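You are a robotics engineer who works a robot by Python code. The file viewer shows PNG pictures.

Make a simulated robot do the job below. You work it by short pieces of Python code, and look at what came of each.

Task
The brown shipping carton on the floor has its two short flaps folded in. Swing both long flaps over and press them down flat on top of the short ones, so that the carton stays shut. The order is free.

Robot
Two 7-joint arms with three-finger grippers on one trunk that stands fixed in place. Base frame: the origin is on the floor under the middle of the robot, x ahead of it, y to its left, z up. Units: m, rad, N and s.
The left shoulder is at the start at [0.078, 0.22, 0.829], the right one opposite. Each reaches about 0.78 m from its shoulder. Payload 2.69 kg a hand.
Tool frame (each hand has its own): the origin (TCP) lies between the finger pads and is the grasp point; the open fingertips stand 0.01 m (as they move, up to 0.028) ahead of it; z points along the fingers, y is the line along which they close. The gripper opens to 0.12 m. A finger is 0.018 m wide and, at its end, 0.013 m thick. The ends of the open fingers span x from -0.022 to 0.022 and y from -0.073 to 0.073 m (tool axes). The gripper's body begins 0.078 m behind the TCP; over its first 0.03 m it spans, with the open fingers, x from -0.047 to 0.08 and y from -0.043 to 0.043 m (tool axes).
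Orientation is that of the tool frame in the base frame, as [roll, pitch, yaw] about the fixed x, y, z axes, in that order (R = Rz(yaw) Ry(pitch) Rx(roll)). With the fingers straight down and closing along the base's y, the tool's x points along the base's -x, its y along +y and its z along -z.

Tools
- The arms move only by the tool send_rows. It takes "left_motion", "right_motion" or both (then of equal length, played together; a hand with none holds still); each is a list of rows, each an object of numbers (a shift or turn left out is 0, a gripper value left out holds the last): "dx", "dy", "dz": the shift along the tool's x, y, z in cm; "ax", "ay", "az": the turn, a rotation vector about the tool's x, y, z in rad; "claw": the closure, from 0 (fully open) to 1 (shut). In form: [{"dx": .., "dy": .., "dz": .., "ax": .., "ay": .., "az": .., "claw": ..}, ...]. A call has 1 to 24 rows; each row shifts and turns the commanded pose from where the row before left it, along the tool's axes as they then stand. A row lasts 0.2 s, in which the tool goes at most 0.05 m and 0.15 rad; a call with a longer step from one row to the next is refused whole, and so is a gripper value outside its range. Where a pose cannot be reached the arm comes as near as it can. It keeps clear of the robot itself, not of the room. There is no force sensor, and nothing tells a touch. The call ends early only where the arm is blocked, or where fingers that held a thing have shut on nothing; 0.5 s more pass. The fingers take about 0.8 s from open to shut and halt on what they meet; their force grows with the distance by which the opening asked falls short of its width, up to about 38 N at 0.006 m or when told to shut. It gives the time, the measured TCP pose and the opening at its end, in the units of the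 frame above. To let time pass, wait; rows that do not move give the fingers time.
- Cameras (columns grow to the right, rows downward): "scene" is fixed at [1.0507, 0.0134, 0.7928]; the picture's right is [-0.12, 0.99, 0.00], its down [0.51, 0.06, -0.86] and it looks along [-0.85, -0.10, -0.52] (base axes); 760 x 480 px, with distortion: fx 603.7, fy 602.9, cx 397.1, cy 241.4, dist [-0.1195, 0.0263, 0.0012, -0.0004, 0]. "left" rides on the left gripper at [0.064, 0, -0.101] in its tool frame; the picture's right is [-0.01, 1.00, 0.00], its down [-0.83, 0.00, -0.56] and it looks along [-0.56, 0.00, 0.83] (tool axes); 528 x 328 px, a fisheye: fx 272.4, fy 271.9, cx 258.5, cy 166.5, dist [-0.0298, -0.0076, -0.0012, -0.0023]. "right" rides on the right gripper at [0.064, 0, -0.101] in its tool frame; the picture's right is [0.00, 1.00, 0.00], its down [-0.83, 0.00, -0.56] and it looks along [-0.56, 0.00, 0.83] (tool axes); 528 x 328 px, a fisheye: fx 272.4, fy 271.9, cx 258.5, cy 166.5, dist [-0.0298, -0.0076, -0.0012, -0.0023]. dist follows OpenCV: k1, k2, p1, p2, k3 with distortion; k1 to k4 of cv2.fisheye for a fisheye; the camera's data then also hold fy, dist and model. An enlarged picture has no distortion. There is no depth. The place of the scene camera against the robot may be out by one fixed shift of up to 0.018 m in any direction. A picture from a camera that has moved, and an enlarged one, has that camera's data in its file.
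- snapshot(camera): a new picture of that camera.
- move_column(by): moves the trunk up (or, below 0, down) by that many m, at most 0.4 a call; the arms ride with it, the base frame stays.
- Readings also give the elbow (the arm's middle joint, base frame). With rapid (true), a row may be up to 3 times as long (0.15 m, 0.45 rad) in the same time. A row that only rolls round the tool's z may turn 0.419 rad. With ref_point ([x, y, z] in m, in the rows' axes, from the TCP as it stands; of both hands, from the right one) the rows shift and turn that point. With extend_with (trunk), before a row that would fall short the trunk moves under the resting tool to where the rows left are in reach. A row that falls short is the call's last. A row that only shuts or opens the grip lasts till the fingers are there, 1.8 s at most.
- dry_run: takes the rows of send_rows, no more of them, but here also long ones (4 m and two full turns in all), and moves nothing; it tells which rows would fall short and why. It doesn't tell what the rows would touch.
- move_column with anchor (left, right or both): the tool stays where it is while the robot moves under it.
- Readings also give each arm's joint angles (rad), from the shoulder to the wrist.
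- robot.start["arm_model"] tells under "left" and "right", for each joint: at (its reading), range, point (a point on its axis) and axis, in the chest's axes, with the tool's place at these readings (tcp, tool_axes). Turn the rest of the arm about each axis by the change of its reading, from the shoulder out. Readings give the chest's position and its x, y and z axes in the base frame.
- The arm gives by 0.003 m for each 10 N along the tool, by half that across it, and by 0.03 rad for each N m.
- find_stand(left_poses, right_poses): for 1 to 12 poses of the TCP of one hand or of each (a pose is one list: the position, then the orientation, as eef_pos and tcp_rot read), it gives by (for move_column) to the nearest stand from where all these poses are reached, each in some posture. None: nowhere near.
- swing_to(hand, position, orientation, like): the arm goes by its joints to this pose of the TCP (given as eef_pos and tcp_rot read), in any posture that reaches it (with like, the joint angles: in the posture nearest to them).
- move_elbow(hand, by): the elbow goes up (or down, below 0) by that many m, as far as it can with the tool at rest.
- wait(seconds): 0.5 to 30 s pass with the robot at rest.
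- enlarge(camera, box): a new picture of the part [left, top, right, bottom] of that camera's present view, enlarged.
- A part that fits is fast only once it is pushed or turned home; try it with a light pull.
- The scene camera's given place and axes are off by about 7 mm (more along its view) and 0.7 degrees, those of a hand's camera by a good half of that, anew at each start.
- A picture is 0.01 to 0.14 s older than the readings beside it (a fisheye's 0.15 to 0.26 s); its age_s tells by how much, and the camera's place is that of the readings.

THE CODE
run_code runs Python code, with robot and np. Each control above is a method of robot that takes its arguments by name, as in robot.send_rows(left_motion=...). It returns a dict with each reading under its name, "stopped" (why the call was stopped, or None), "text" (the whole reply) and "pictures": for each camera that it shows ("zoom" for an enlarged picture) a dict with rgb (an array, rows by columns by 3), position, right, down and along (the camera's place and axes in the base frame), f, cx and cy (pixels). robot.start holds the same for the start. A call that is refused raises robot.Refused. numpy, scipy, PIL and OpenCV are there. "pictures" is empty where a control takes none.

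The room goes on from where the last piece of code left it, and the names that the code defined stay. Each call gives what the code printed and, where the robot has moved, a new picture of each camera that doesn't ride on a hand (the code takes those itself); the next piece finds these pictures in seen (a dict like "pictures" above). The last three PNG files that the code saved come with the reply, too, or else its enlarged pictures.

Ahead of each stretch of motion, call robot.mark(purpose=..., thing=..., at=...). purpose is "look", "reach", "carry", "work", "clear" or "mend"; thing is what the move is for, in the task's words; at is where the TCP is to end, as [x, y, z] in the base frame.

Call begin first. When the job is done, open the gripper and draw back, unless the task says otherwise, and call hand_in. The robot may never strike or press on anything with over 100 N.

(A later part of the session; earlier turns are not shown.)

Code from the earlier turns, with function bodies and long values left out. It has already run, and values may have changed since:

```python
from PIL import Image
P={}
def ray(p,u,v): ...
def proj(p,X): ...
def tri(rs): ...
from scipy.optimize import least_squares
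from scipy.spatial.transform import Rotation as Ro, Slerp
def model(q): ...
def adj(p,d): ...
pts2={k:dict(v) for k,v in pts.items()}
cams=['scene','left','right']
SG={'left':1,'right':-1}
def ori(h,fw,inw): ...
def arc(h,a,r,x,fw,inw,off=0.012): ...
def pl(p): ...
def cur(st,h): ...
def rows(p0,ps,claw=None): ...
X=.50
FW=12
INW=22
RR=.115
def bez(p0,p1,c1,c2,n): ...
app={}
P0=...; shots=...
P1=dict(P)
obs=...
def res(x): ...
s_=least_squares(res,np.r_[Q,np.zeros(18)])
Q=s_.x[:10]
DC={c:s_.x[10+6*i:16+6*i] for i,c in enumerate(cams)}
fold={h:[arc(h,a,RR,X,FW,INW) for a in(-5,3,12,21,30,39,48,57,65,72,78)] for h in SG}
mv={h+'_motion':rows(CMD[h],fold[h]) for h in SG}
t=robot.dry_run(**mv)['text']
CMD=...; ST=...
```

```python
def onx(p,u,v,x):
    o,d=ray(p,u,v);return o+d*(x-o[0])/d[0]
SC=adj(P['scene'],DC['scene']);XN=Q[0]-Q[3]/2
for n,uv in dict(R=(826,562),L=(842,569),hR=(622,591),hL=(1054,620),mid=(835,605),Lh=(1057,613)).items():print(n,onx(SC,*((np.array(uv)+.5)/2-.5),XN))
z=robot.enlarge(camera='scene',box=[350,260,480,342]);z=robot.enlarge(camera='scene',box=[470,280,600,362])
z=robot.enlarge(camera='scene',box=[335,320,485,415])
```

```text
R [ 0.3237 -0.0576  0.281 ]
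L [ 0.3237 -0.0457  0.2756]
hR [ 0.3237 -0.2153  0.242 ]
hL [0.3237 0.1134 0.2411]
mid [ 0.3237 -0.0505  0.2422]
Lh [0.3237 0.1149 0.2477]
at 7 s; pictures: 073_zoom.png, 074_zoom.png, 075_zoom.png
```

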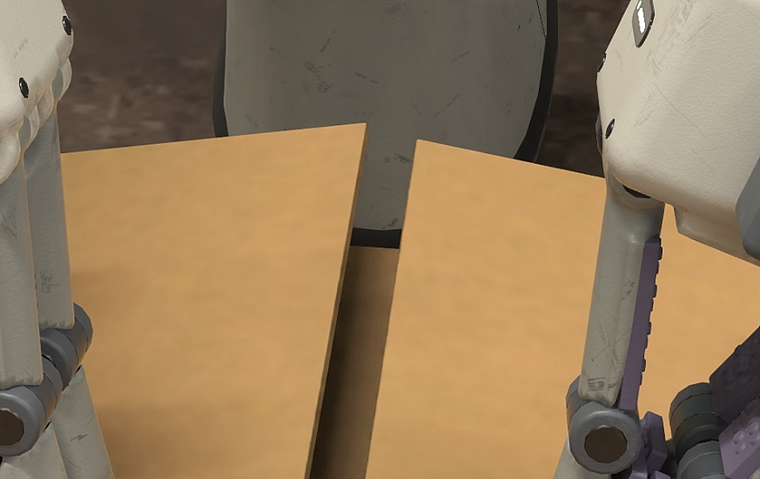

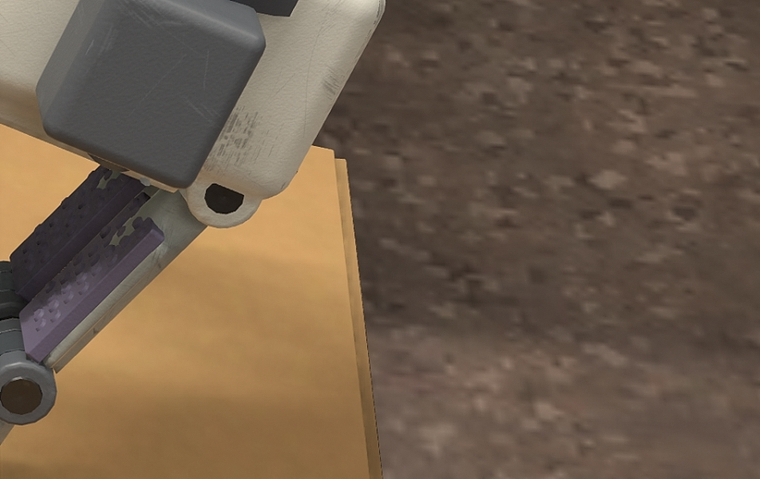

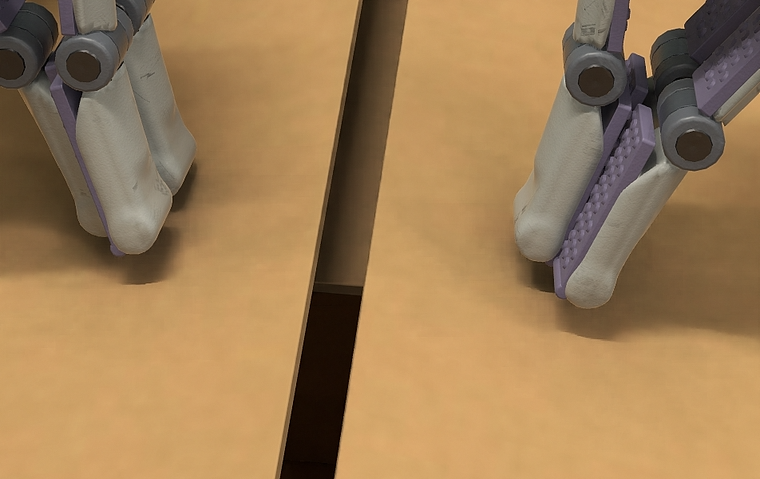

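```python
DZ={'left':.024,'right':.028}
pr={h:[(CMD[h][0]+f*np.array([0,-SG[h]*.003,-DZ[h]]),CMD[h][1]) for f in(.35,.65,.87,1)] for h in SG}
mv={h+'_motion':rows(CMD[h],pr[h]) for h in SG}
t=robot.dry_run(**mv)['text'];print(t)
if t.startswith('every'):
    robot.mark(purpose='work',thing='long flaps of the carton',at=list(map(float,pr['right'][-1][0])))
    ST=robot.send_rows(**mv);print(ST['text'])
    CMD={h:pr[h][-1] for h in SG};print({h:CMD[h][0] for h in SG});shots()
```

```text
every row is in reach
time: 8.0
left_eef_pos: [0.4958, 0.009, 0.2777]
left_tcp_rot: [-2.745, 0.194, -3.062]
left_grip_width: 0.0002
left_joint angles: [1.745, 0.079, 0.866, 0.895, -1.41, -0.278, 0.906]
left_elbow: [0.3293, 0.2213, 0.6794]
right_eef_pos: [0.4967, -0.1112, 0.2757]
right_tcp_rot: [2.746, 0.186, 3.063]
right_grip_width: 0.0001
right_joint angles: [1.862, 0.23, 0.59, 1.019, -0.265, -0.138, -0.134]
right_elbow: [0.3377, -0.2719, 0.7068]
left joints allow a turn about the tool's z of: [3.84, -3.84]
right joints allow a turn about the tool's z of: [4.189, -3.491]
trunk travel left (down, up): [-0.197, 0.241]
chest position: [0.0613, -0.0002, 0.8411]
chest axes: [[0.7971, -0.0001, -0.6038], [0.0, 1.0, -0.0001], [0.6038, 0.0, 0.7971]]
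{'left': array([0.496 , 0.008 , 0.2749]), 'right': array([ 0.496 , -0.111 ,  0.2709])}
at 8 s; pictures: scene, scene.png, left.png, right.png
```

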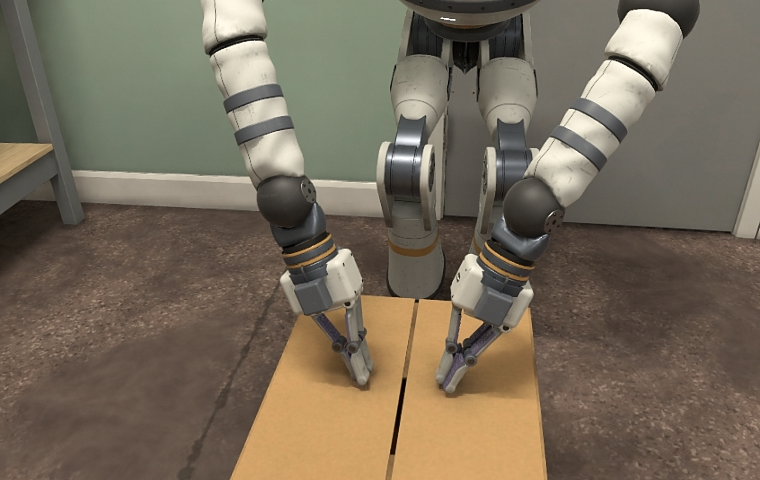

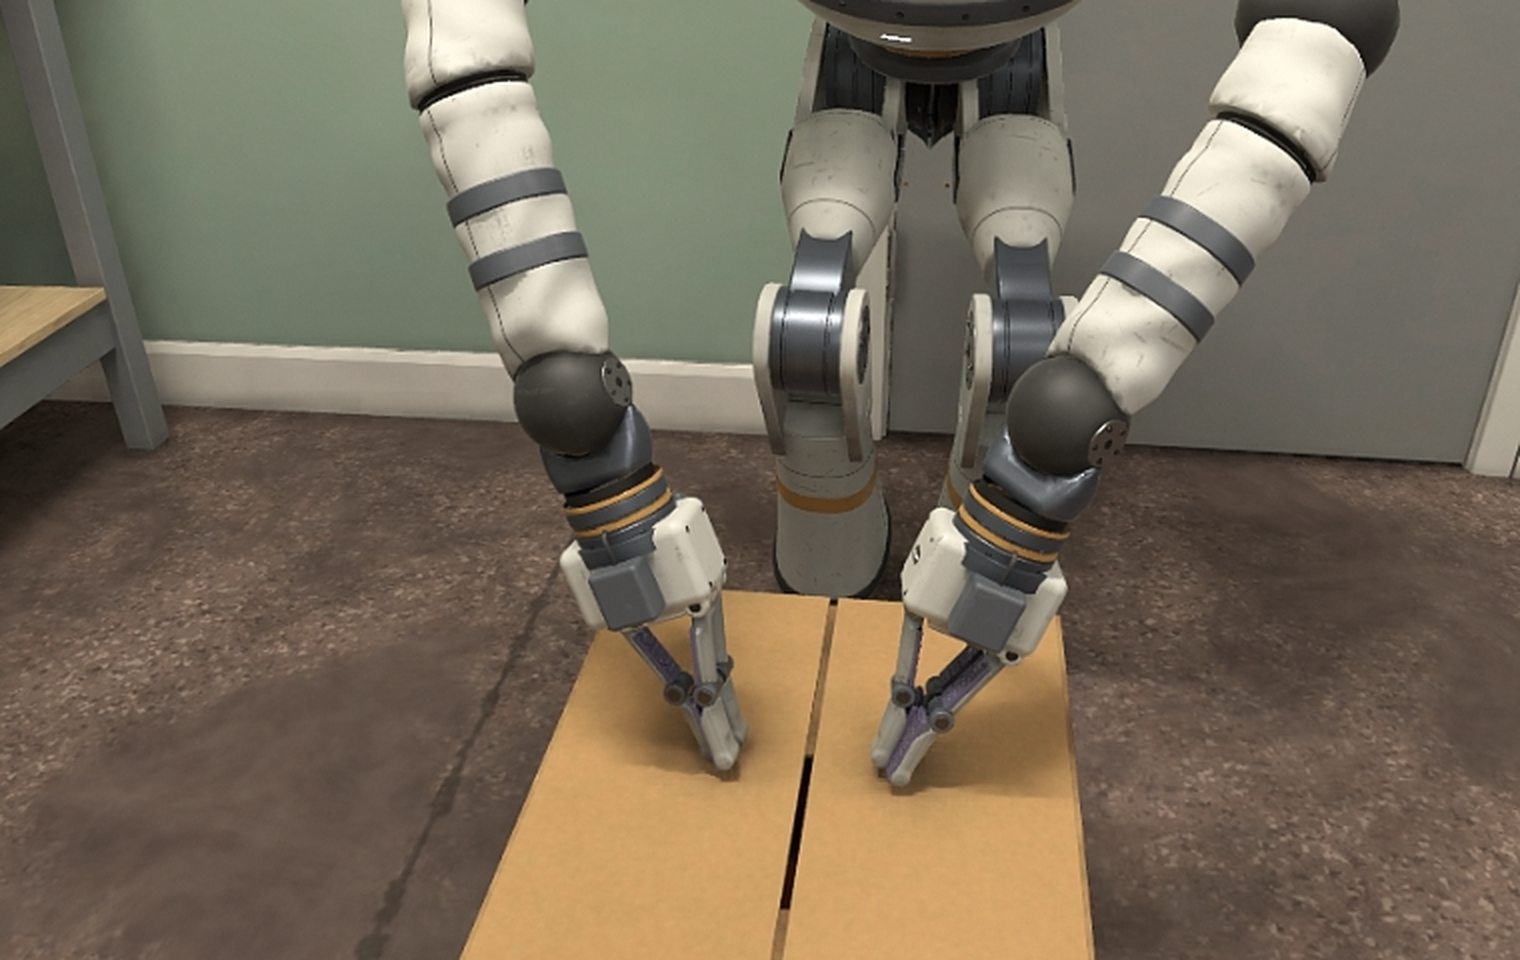

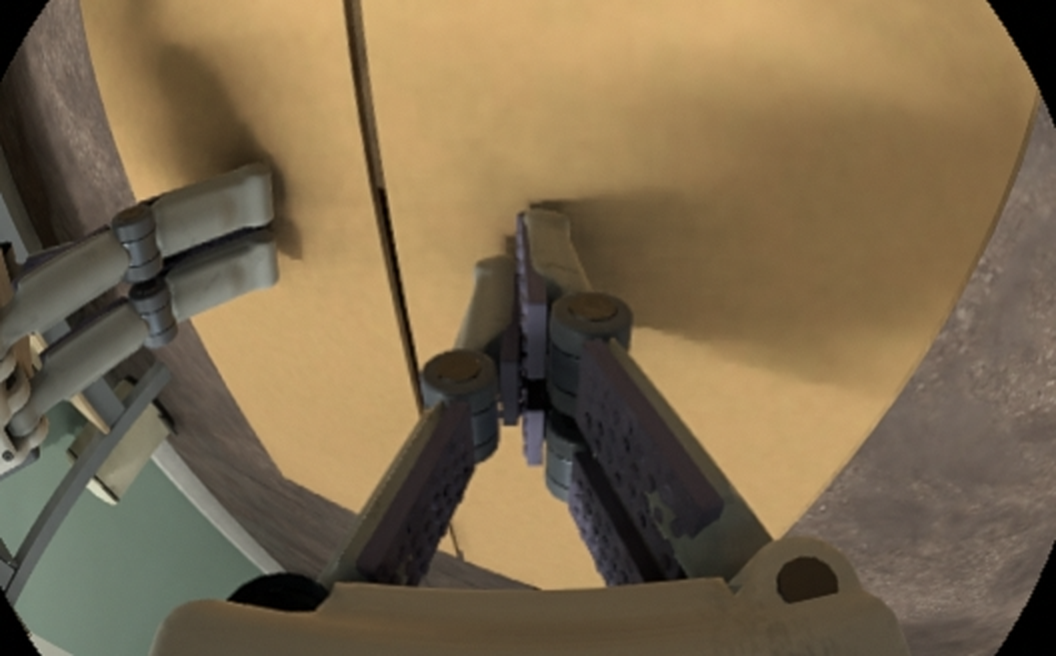

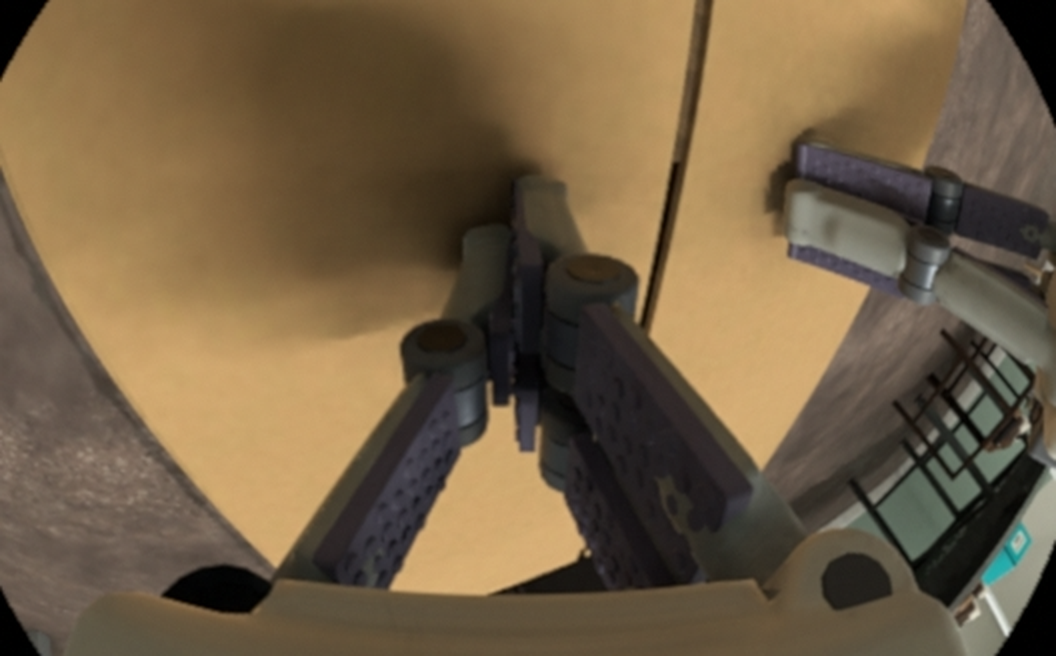

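```python
r=robot.wait(seconds=1.5)
za=robot.enlarge(camera='scene',box=[350,260,480,342])['pictures']['zoom']
up={h:[(CMD[h][0]+np.array([0,0,d]),CMD[h][1]) for d in(.008,.022,.04)] for h in SG}
robot.mark(purpose='clear',thing='long flaps of the carton',at=list(map(float,up['right'][-1][0])))
ST=robot.send_rows(**{h+'_motion':rows(CMD[h],up[h]) for h in SG});print(ST['text'])
CMD={h:up[h][-1] for h in SG}
zb=robot.enlarge(camera='scene',box=[350,260,480,342])['pictures']['zoom']
```

```text
time: 10.7
left_eef_pos: [0.4975, 0.0099, 0.3142]
left_tcp_rot: [-2.748, 0.197, -3.061]
left_grip_width: 0.0002
left_joint angles: [1.916, 0.098, 0.738, 1.11, -1.571, -0.237, 1.229]
left_elbow: [0.3486, 0.2295, 0.7244]
right_eef_pos: [0.4965, -0.111, 0.3119]
right_tcp_rot: [2.748, 0.196, 3.06]
right_grip_width: 0.0001
right_joint angles: [2.016, 0.248, 0.508, 1.22, -0.241, -0.061, -0.084]
right_elbow: [0.3515, -0.2787, 0.7484]
left joints allow a turn about the tool's z of: [4.189, -1.745]
right joints allow a turn about the tool's z of: [4.363, -3.84]
trunk travel left (down, up): [-0.197, 0.241]
chest position: [0.0616, -0.0012, 0.8422]
chest axes: [[0.797, 0.0, -0.604], [0.0, 1.0, 0.0], [0.604, 0.0, 0.797]]
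at 11 s; pictures: scene, 083_zoom.png, 085_zoom.png
```

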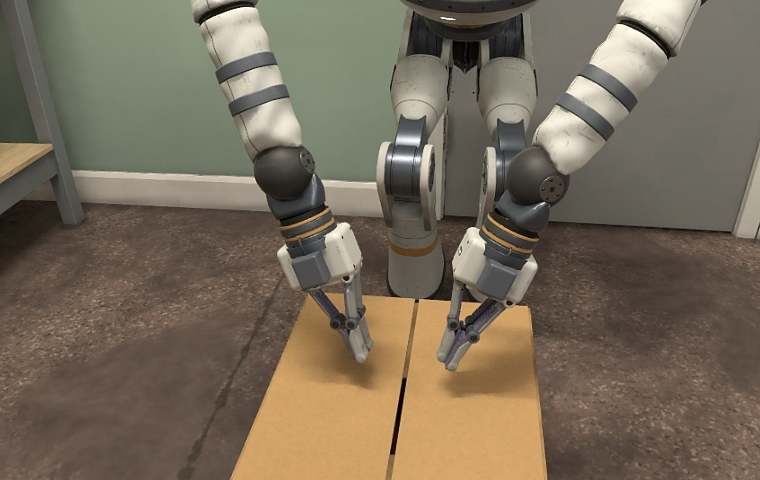

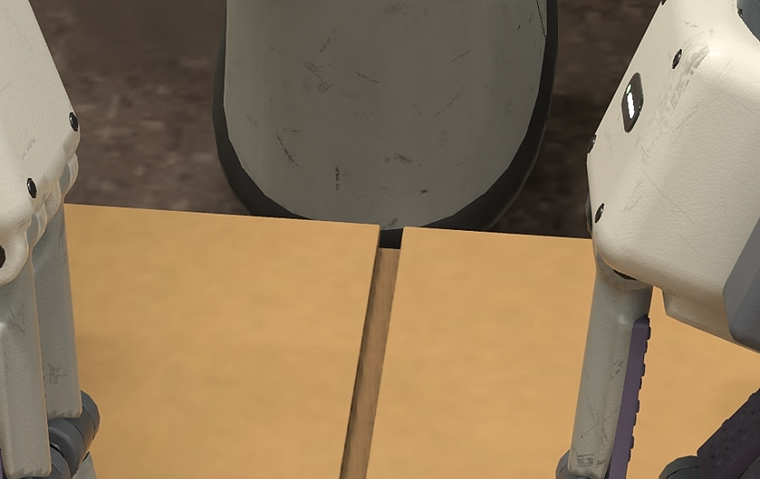

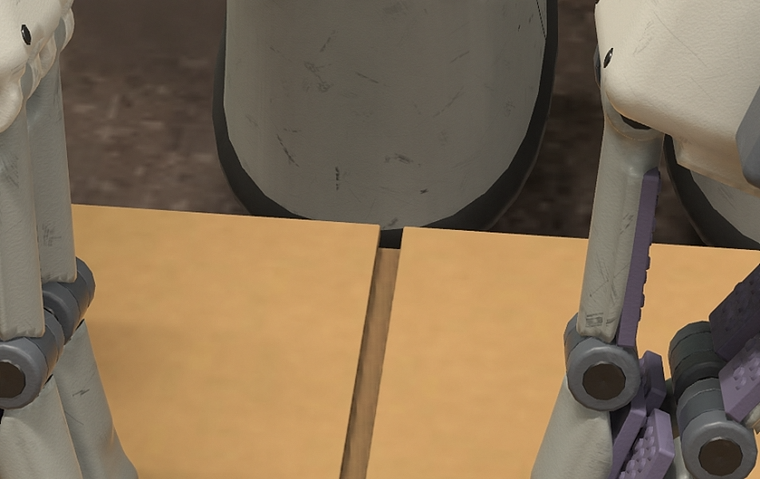

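```python
fs=(.1,.26,.45,.64,.81,.93,1)
bk={h:[(CMD[h][0]+f*np.array([-.03,SG[h]*.09,.13]),ori(h,FW-6*f,INW-10*f)) for f in fs] for h in SG}
mv={h+'_motion':rows(CMD[h],bk[h],[1,0,0,0,0,0,0]) for h in SG}
t=robot.dry_run(**mv)['text'];print(t)
if t.startswith('every'):
    robot.mark(purpose='clear',thing='long flaps of the carton',at=list(map(float,bk['right'][-1][0])))
    ST=robot.send_rows(**mv);ST=robot.wait(seconds=2);print(ST['text'])
    shots()
    zc=robot.enlarge(camera='scene',box=[290,260,550,424])['pictures']['zoom'];Image.fromarray(zc['rgb']).save('z.png')
```

```text
every row is in reach
time: 14.6
left_eef_pos: [0.4667, 0.0985, 0.4443]
left_tcp_rot: [-2.932, 0.1, -3.122]
left_grip_width: 0.1199
left_joint angles: [2.414, 0.34, 0.653, 1.709, -1.508, -0.478, 1.279]
left_elbow: [0.3552, 0.3007, 0.8602]
right_eef_pos: [0.4667, -0.2014, 0.4405]
right_tcp_rot: [2.925, 0.106, 3.117]
right_grip_width: 0.1198
right_joint angles: [2.592, 0.281, 0.169, 1.74, -0.194, -0.138, -0.005]
right_elbow: [0.3495, -0.2965, 0.9055]
trunk travel left (down, up): [-0.197, 0.241]
chest position: [0.0612, -0.0008, 0.8401]
chest axes: [[0.7961, 0.0, -0.6051], [0.0, 1.0, 0.0], [0.6051, 0.0, 0.7961]]
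at 15 s; pictures: scene, left.png, right.png, z.png
```

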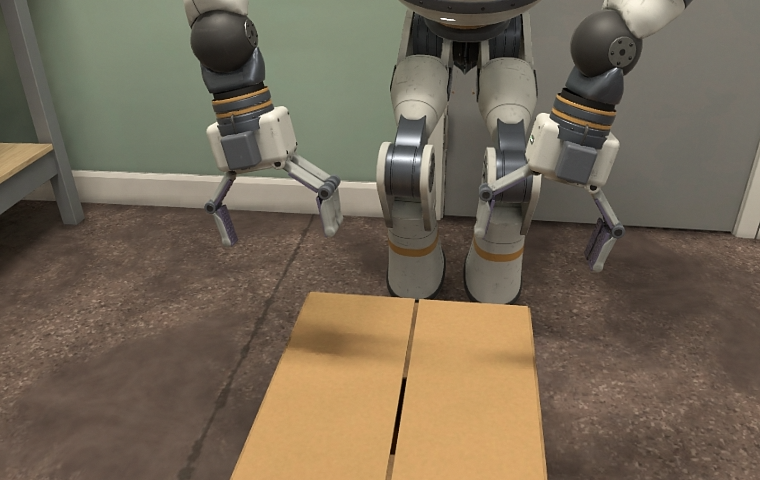

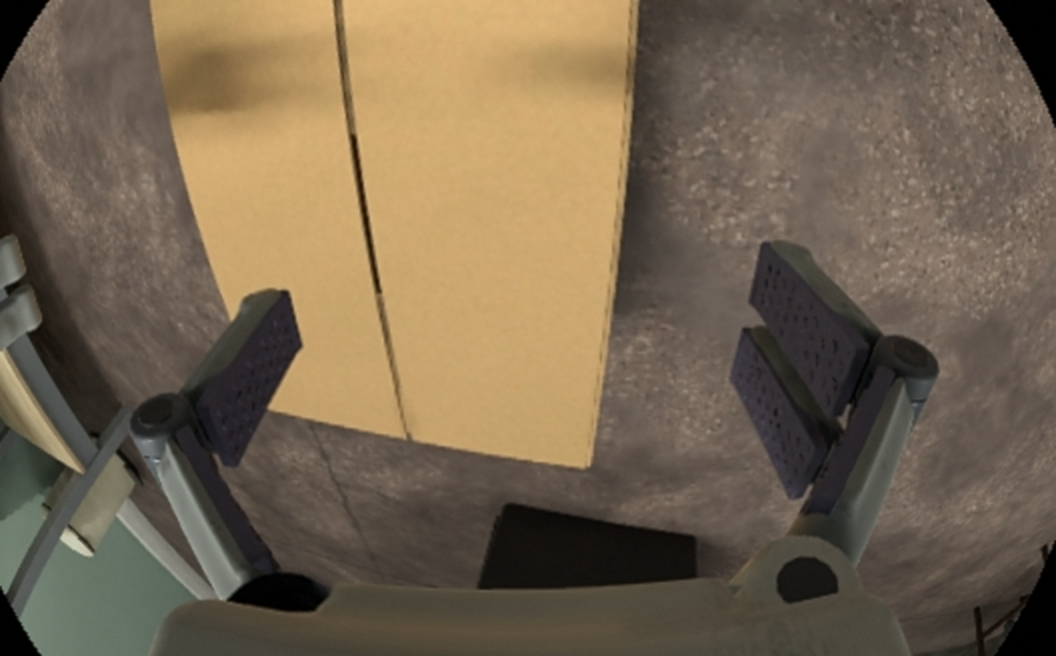

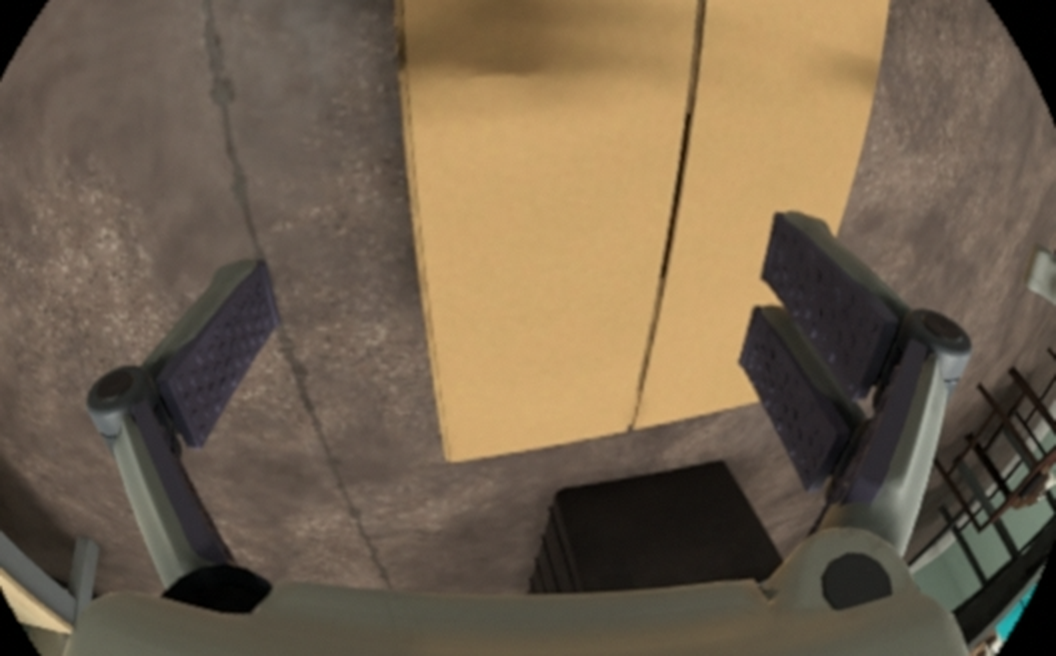

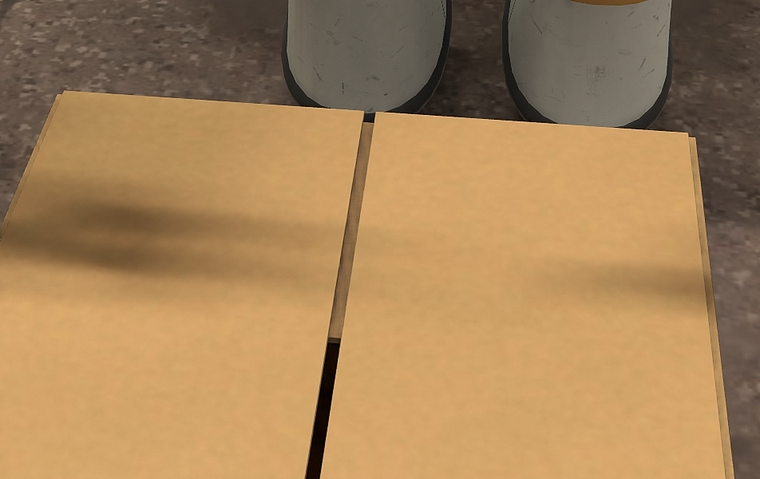

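Request:
hand_in()

```text
Handed in.
```

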